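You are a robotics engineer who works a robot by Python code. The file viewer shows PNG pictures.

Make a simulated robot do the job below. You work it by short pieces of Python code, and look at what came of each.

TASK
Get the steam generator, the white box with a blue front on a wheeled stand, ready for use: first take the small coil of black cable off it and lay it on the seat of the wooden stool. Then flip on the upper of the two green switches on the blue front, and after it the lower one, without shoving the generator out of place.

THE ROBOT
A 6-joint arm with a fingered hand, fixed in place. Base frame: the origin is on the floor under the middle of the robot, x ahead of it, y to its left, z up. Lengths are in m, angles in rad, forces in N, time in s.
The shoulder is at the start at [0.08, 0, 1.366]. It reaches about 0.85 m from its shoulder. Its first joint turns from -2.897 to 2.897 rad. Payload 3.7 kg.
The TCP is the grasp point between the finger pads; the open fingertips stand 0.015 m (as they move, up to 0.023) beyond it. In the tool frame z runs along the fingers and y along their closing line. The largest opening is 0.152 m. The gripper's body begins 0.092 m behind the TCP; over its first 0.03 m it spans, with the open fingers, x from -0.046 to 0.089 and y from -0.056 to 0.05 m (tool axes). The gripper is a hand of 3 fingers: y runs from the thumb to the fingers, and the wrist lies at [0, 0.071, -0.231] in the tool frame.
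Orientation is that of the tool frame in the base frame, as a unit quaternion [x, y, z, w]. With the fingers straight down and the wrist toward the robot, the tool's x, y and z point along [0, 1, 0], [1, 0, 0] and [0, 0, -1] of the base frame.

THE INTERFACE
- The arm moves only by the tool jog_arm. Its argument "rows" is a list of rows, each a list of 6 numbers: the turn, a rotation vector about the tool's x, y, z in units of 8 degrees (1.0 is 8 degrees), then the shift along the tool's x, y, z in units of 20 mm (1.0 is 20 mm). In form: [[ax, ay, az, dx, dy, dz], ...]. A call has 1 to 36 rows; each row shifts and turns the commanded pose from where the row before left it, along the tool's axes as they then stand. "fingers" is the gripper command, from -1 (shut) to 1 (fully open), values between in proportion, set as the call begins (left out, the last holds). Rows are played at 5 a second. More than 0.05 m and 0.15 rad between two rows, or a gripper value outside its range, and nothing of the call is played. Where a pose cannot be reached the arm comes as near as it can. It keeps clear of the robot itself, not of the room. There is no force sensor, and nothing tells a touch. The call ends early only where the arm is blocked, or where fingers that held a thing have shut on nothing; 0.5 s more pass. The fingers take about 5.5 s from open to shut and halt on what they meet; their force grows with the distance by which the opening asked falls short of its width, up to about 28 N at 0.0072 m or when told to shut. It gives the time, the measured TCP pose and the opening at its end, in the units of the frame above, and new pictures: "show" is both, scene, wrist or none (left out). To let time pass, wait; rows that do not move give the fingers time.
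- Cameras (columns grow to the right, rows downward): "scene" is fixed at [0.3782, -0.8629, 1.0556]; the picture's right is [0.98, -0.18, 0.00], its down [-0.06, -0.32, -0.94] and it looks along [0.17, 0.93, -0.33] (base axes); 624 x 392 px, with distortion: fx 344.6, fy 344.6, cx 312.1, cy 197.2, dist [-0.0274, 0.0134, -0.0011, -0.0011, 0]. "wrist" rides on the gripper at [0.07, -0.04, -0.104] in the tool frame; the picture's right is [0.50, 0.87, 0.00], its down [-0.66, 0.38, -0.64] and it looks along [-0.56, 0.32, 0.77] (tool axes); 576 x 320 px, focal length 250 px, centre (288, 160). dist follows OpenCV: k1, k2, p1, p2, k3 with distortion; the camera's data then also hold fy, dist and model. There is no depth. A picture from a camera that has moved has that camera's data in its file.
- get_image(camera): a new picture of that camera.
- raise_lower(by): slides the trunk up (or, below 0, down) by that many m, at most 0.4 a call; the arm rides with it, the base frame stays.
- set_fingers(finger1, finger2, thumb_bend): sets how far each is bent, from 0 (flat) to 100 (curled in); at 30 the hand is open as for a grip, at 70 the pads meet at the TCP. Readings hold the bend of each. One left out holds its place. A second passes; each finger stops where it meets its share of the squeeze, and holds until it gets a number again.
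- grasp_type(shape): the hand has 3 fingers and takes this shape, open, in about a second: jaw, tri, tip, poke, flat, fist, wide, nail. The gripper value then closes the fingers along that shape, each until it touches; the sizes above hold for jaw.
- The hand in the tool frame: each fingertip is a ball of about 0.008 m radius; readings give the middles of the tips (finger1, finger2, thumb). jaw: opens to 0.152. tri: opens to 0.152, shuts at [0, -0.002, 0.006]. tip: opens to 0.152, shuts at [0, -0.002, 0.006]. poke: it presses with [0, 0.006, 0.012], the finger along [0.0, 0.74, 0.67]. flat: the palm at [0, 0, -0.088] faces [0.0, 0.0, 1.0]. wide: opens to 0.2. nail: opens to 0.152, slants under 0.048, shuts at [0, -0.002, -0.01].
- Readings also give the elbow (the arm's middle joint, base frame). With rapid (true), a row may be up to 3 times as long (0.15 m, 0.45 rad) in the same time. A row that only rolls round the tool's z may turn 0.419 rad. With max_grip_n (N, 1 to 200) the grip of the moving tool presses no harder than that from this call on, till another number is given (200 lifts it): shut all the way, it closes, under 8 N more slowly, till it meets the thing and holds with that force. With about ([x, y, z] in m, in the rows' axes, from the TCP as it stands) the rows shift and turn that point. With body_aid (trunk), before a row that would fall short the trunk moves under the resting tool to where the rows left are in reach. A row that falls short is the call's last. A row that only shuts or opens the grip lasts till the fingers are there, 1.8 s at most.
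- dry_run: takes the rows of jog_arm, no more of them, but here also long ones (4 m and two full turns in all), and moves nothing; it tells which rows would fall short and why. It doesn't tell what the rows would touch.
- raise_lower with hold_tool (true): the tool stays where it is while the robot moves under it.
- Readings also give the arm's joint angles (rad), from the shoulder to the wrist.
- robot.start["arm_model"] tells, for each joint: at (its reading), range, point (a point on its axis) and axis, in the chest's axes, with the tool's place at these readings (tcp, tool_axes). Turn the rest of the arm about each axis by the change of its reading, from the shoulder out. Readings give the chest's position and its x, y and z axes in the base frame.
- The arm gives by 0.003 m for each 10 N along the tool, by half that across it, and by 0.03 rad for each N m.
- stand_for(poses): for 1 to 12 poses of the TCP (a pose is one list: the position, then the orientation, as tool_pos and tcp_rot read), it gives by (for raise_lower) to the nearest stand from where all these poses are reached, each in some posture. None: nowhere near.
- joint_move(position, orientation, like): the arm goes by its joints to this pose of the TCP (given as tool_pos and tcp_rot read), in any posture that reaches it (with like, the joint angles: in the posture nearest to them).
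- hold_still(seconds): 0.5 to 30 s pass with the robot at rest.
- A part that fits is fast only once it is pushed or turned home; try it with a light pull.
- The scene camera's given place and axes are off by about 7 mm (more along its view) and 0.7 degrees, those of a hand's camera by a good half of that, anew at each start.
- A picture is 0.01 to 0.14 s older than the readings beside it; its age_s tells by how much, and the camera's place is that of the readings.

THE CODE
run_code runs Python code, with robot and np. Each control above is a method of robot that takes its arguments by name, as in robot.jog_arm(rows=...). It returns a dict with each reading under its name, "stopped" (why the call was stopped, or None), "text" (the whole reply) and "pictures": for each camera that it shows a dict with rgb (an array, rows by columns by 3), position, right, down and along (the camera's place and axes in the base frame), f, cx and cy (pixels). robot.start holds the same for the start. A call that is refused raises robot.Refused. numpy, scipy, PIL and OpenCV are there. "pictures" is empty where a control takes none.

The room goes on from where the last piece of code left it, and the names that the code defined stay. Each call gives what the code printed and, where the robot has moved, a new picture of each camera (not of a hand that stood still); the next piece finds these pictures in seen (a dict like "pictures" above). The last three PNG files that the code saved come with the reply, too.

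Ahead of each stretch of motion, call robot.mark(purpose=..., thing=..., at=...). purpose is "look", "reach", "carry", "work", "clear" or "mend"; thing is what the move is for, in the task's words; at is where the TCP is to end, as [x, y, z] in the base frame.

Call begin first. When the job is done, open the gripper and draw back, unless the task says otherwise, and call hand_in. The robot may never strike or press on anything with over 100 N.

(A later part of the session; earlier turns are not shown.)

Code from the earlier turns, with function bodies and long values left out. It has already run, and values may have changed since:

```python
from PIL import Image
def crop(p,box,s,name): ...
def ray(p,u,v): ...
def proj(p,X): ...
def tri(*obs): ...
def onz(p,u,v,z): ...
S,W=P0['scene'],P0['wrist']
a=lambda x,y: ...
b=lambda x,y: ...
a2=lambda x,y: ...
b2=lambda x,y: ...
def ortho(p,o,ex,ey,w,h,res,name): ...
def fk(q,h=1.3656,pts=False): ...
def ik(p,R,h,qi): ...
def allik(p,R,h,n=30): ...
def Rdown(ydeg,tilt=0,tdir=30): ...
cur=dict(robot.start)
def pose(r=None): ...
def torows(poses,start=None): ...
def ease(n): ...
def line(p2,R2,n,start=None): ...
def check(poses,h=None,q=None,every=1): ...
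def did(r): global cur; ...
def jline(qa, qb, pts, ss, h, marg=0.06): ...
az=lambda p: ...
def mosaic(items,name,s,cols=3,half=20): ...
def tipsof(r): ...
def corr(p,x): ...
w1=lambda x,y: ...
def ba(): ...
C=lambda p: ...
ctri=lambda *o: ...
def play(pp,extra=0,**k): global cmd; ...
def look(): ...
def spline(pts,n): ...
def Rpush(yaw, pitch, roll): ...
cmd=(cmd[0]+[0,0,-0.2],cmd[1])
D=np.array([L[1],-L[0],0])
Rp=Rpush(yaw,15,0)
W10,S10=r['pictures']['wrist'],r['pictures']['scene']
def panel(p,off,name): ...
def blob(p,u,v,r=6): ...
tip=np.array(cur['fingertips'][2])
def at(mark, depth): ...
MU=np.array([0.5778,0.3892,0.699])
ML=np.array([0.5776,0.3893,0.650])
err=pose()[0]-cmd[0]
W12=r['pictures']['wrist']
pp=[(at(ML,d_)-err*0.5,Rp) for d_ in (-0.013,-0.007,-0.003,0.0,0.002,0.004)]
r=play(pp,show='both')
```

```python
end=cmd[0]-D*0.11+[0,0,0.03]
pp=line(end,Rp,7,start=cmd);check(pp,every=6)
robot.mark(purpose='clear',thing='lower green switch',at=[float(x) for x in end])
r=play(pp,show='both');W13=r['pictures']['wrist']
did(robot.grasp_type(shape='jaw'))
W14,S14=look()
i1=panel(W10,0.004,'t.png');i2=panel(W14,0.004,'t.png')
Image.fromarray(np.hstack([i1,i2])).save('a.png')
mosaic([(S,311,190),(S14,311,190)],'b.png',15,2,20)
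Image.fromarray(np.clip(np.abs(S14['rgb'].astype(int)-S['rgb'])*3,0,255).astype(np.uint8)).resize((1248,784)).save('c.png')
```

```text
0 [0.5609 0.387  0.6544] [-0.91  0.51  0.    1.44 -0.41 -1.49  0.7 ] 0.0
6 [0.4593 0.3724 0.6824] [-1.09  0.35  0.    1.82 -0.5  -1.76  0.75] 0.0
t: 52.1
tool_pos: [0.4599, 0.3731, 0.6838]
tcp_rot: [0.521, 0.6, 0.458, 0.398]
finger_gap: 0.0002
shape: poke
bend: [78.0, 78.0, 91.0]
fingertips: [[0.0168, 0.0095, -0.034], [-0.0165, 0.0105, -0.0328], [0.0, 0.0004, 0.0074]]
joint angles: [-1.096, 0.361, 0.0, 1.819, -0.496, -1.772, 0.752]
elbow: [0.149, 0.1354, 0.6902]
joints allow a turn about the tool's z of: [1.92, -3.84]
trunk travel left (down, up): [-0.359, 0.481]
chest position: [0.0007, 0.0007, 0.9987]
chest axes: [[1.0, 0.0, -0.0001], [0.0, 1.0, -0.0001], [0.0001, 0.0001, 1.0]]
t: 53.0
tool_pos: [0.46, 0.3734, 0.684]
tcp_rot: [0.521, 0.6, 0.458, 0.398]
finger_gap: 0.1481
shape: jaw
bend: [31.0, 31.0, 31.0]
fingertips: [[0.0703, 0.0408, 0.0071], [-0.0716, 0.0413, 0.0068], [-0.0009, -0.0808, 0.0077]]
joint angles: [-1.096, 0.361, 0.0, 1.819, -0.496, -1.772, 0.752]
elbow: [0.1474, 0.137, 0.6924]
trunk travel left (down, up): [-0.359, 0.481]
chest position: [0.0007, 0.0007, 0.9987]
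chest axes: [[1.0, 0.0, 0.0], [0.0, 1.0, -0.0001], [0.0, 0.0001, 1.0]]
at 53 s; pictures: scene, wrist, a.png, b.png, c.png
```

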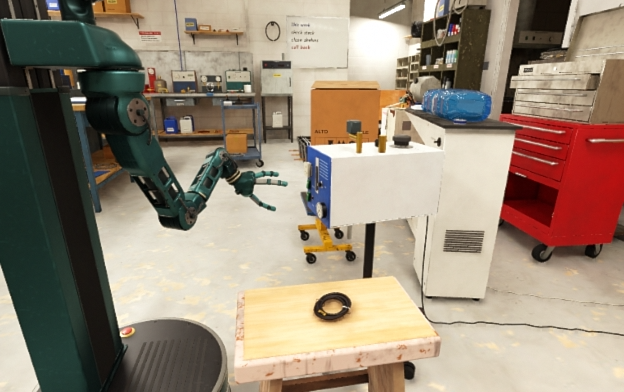

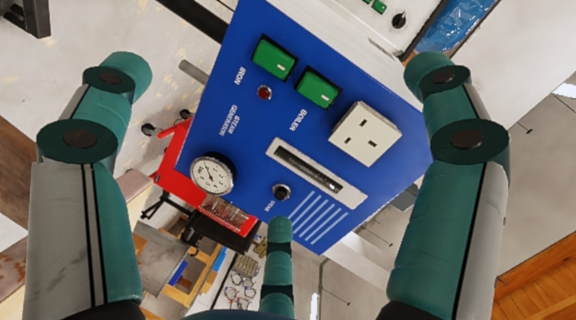

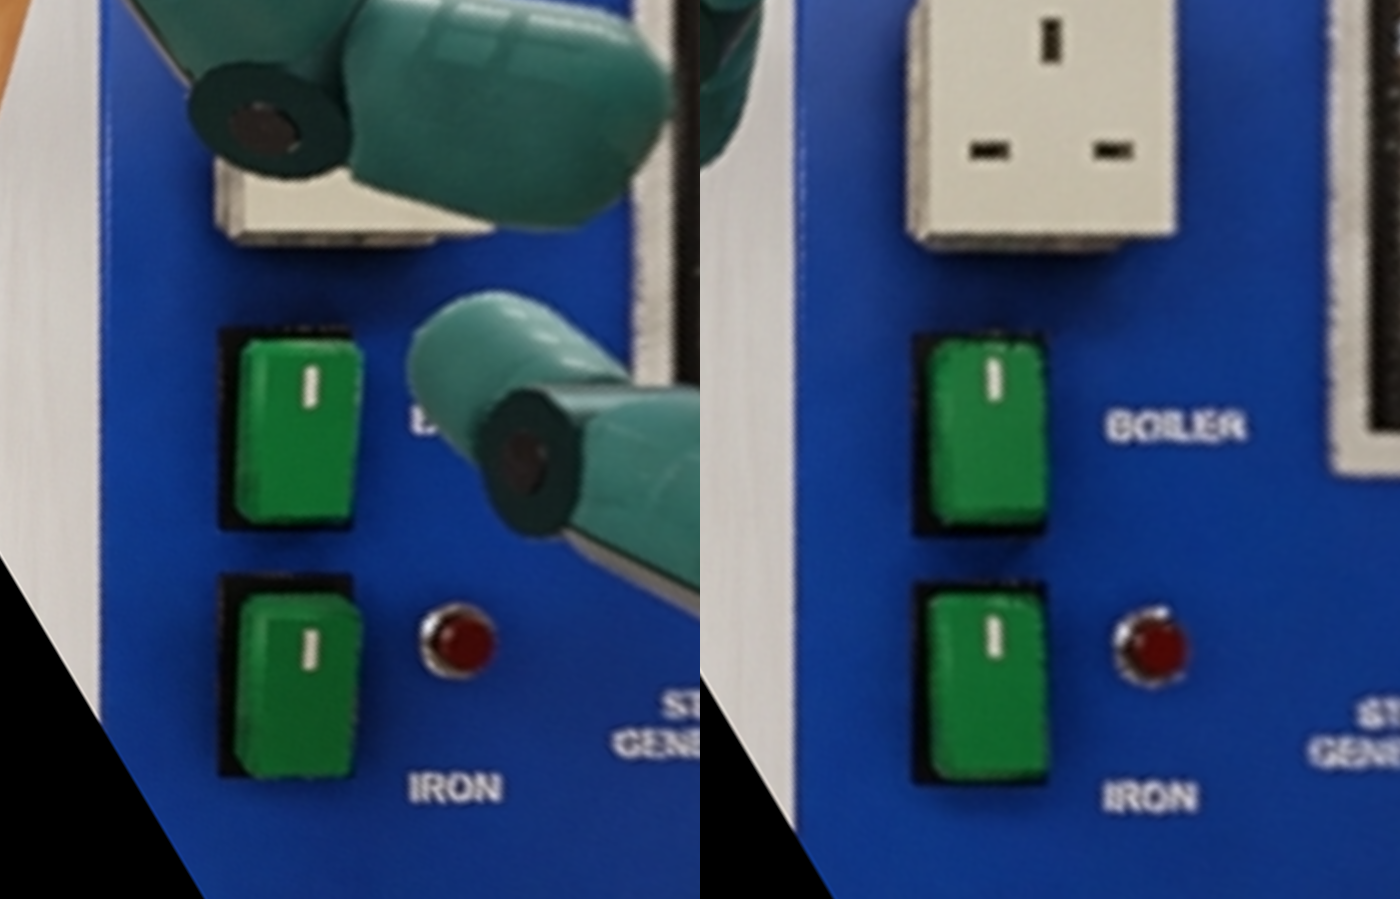

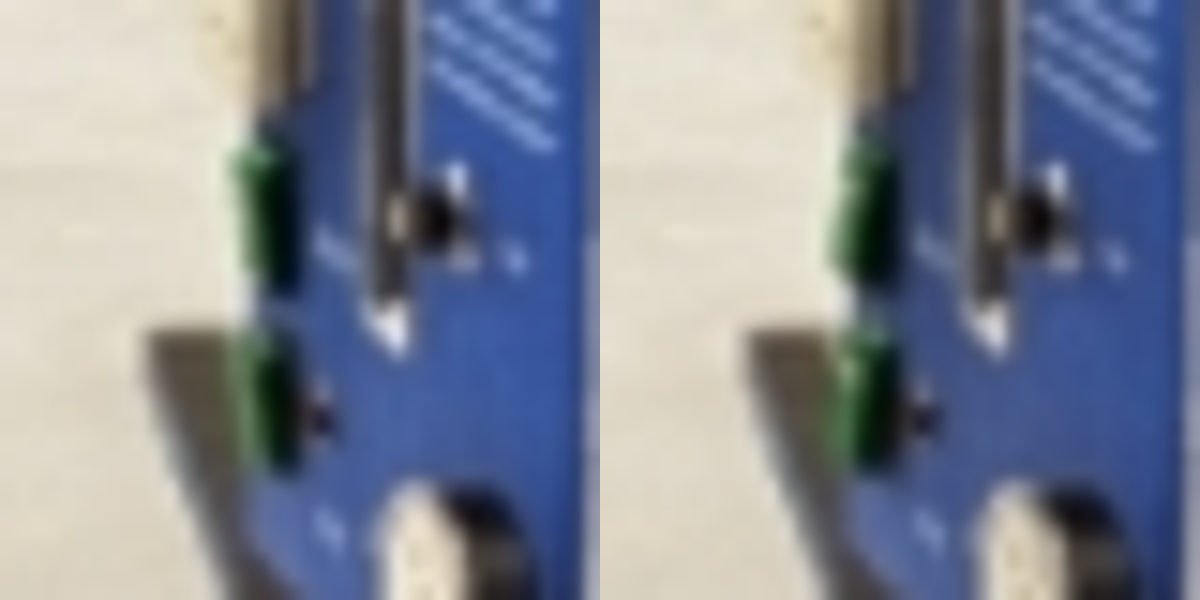

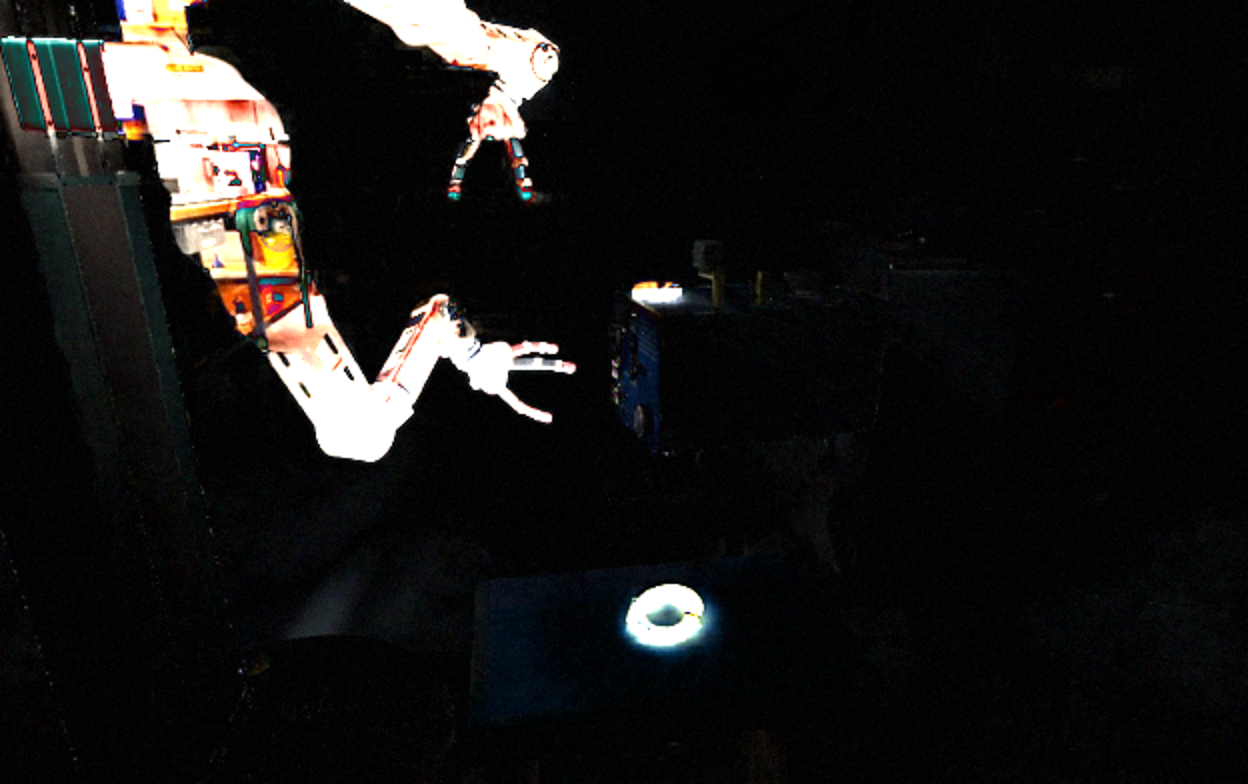

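Request:
hand_in()

```text
Handed in.
```

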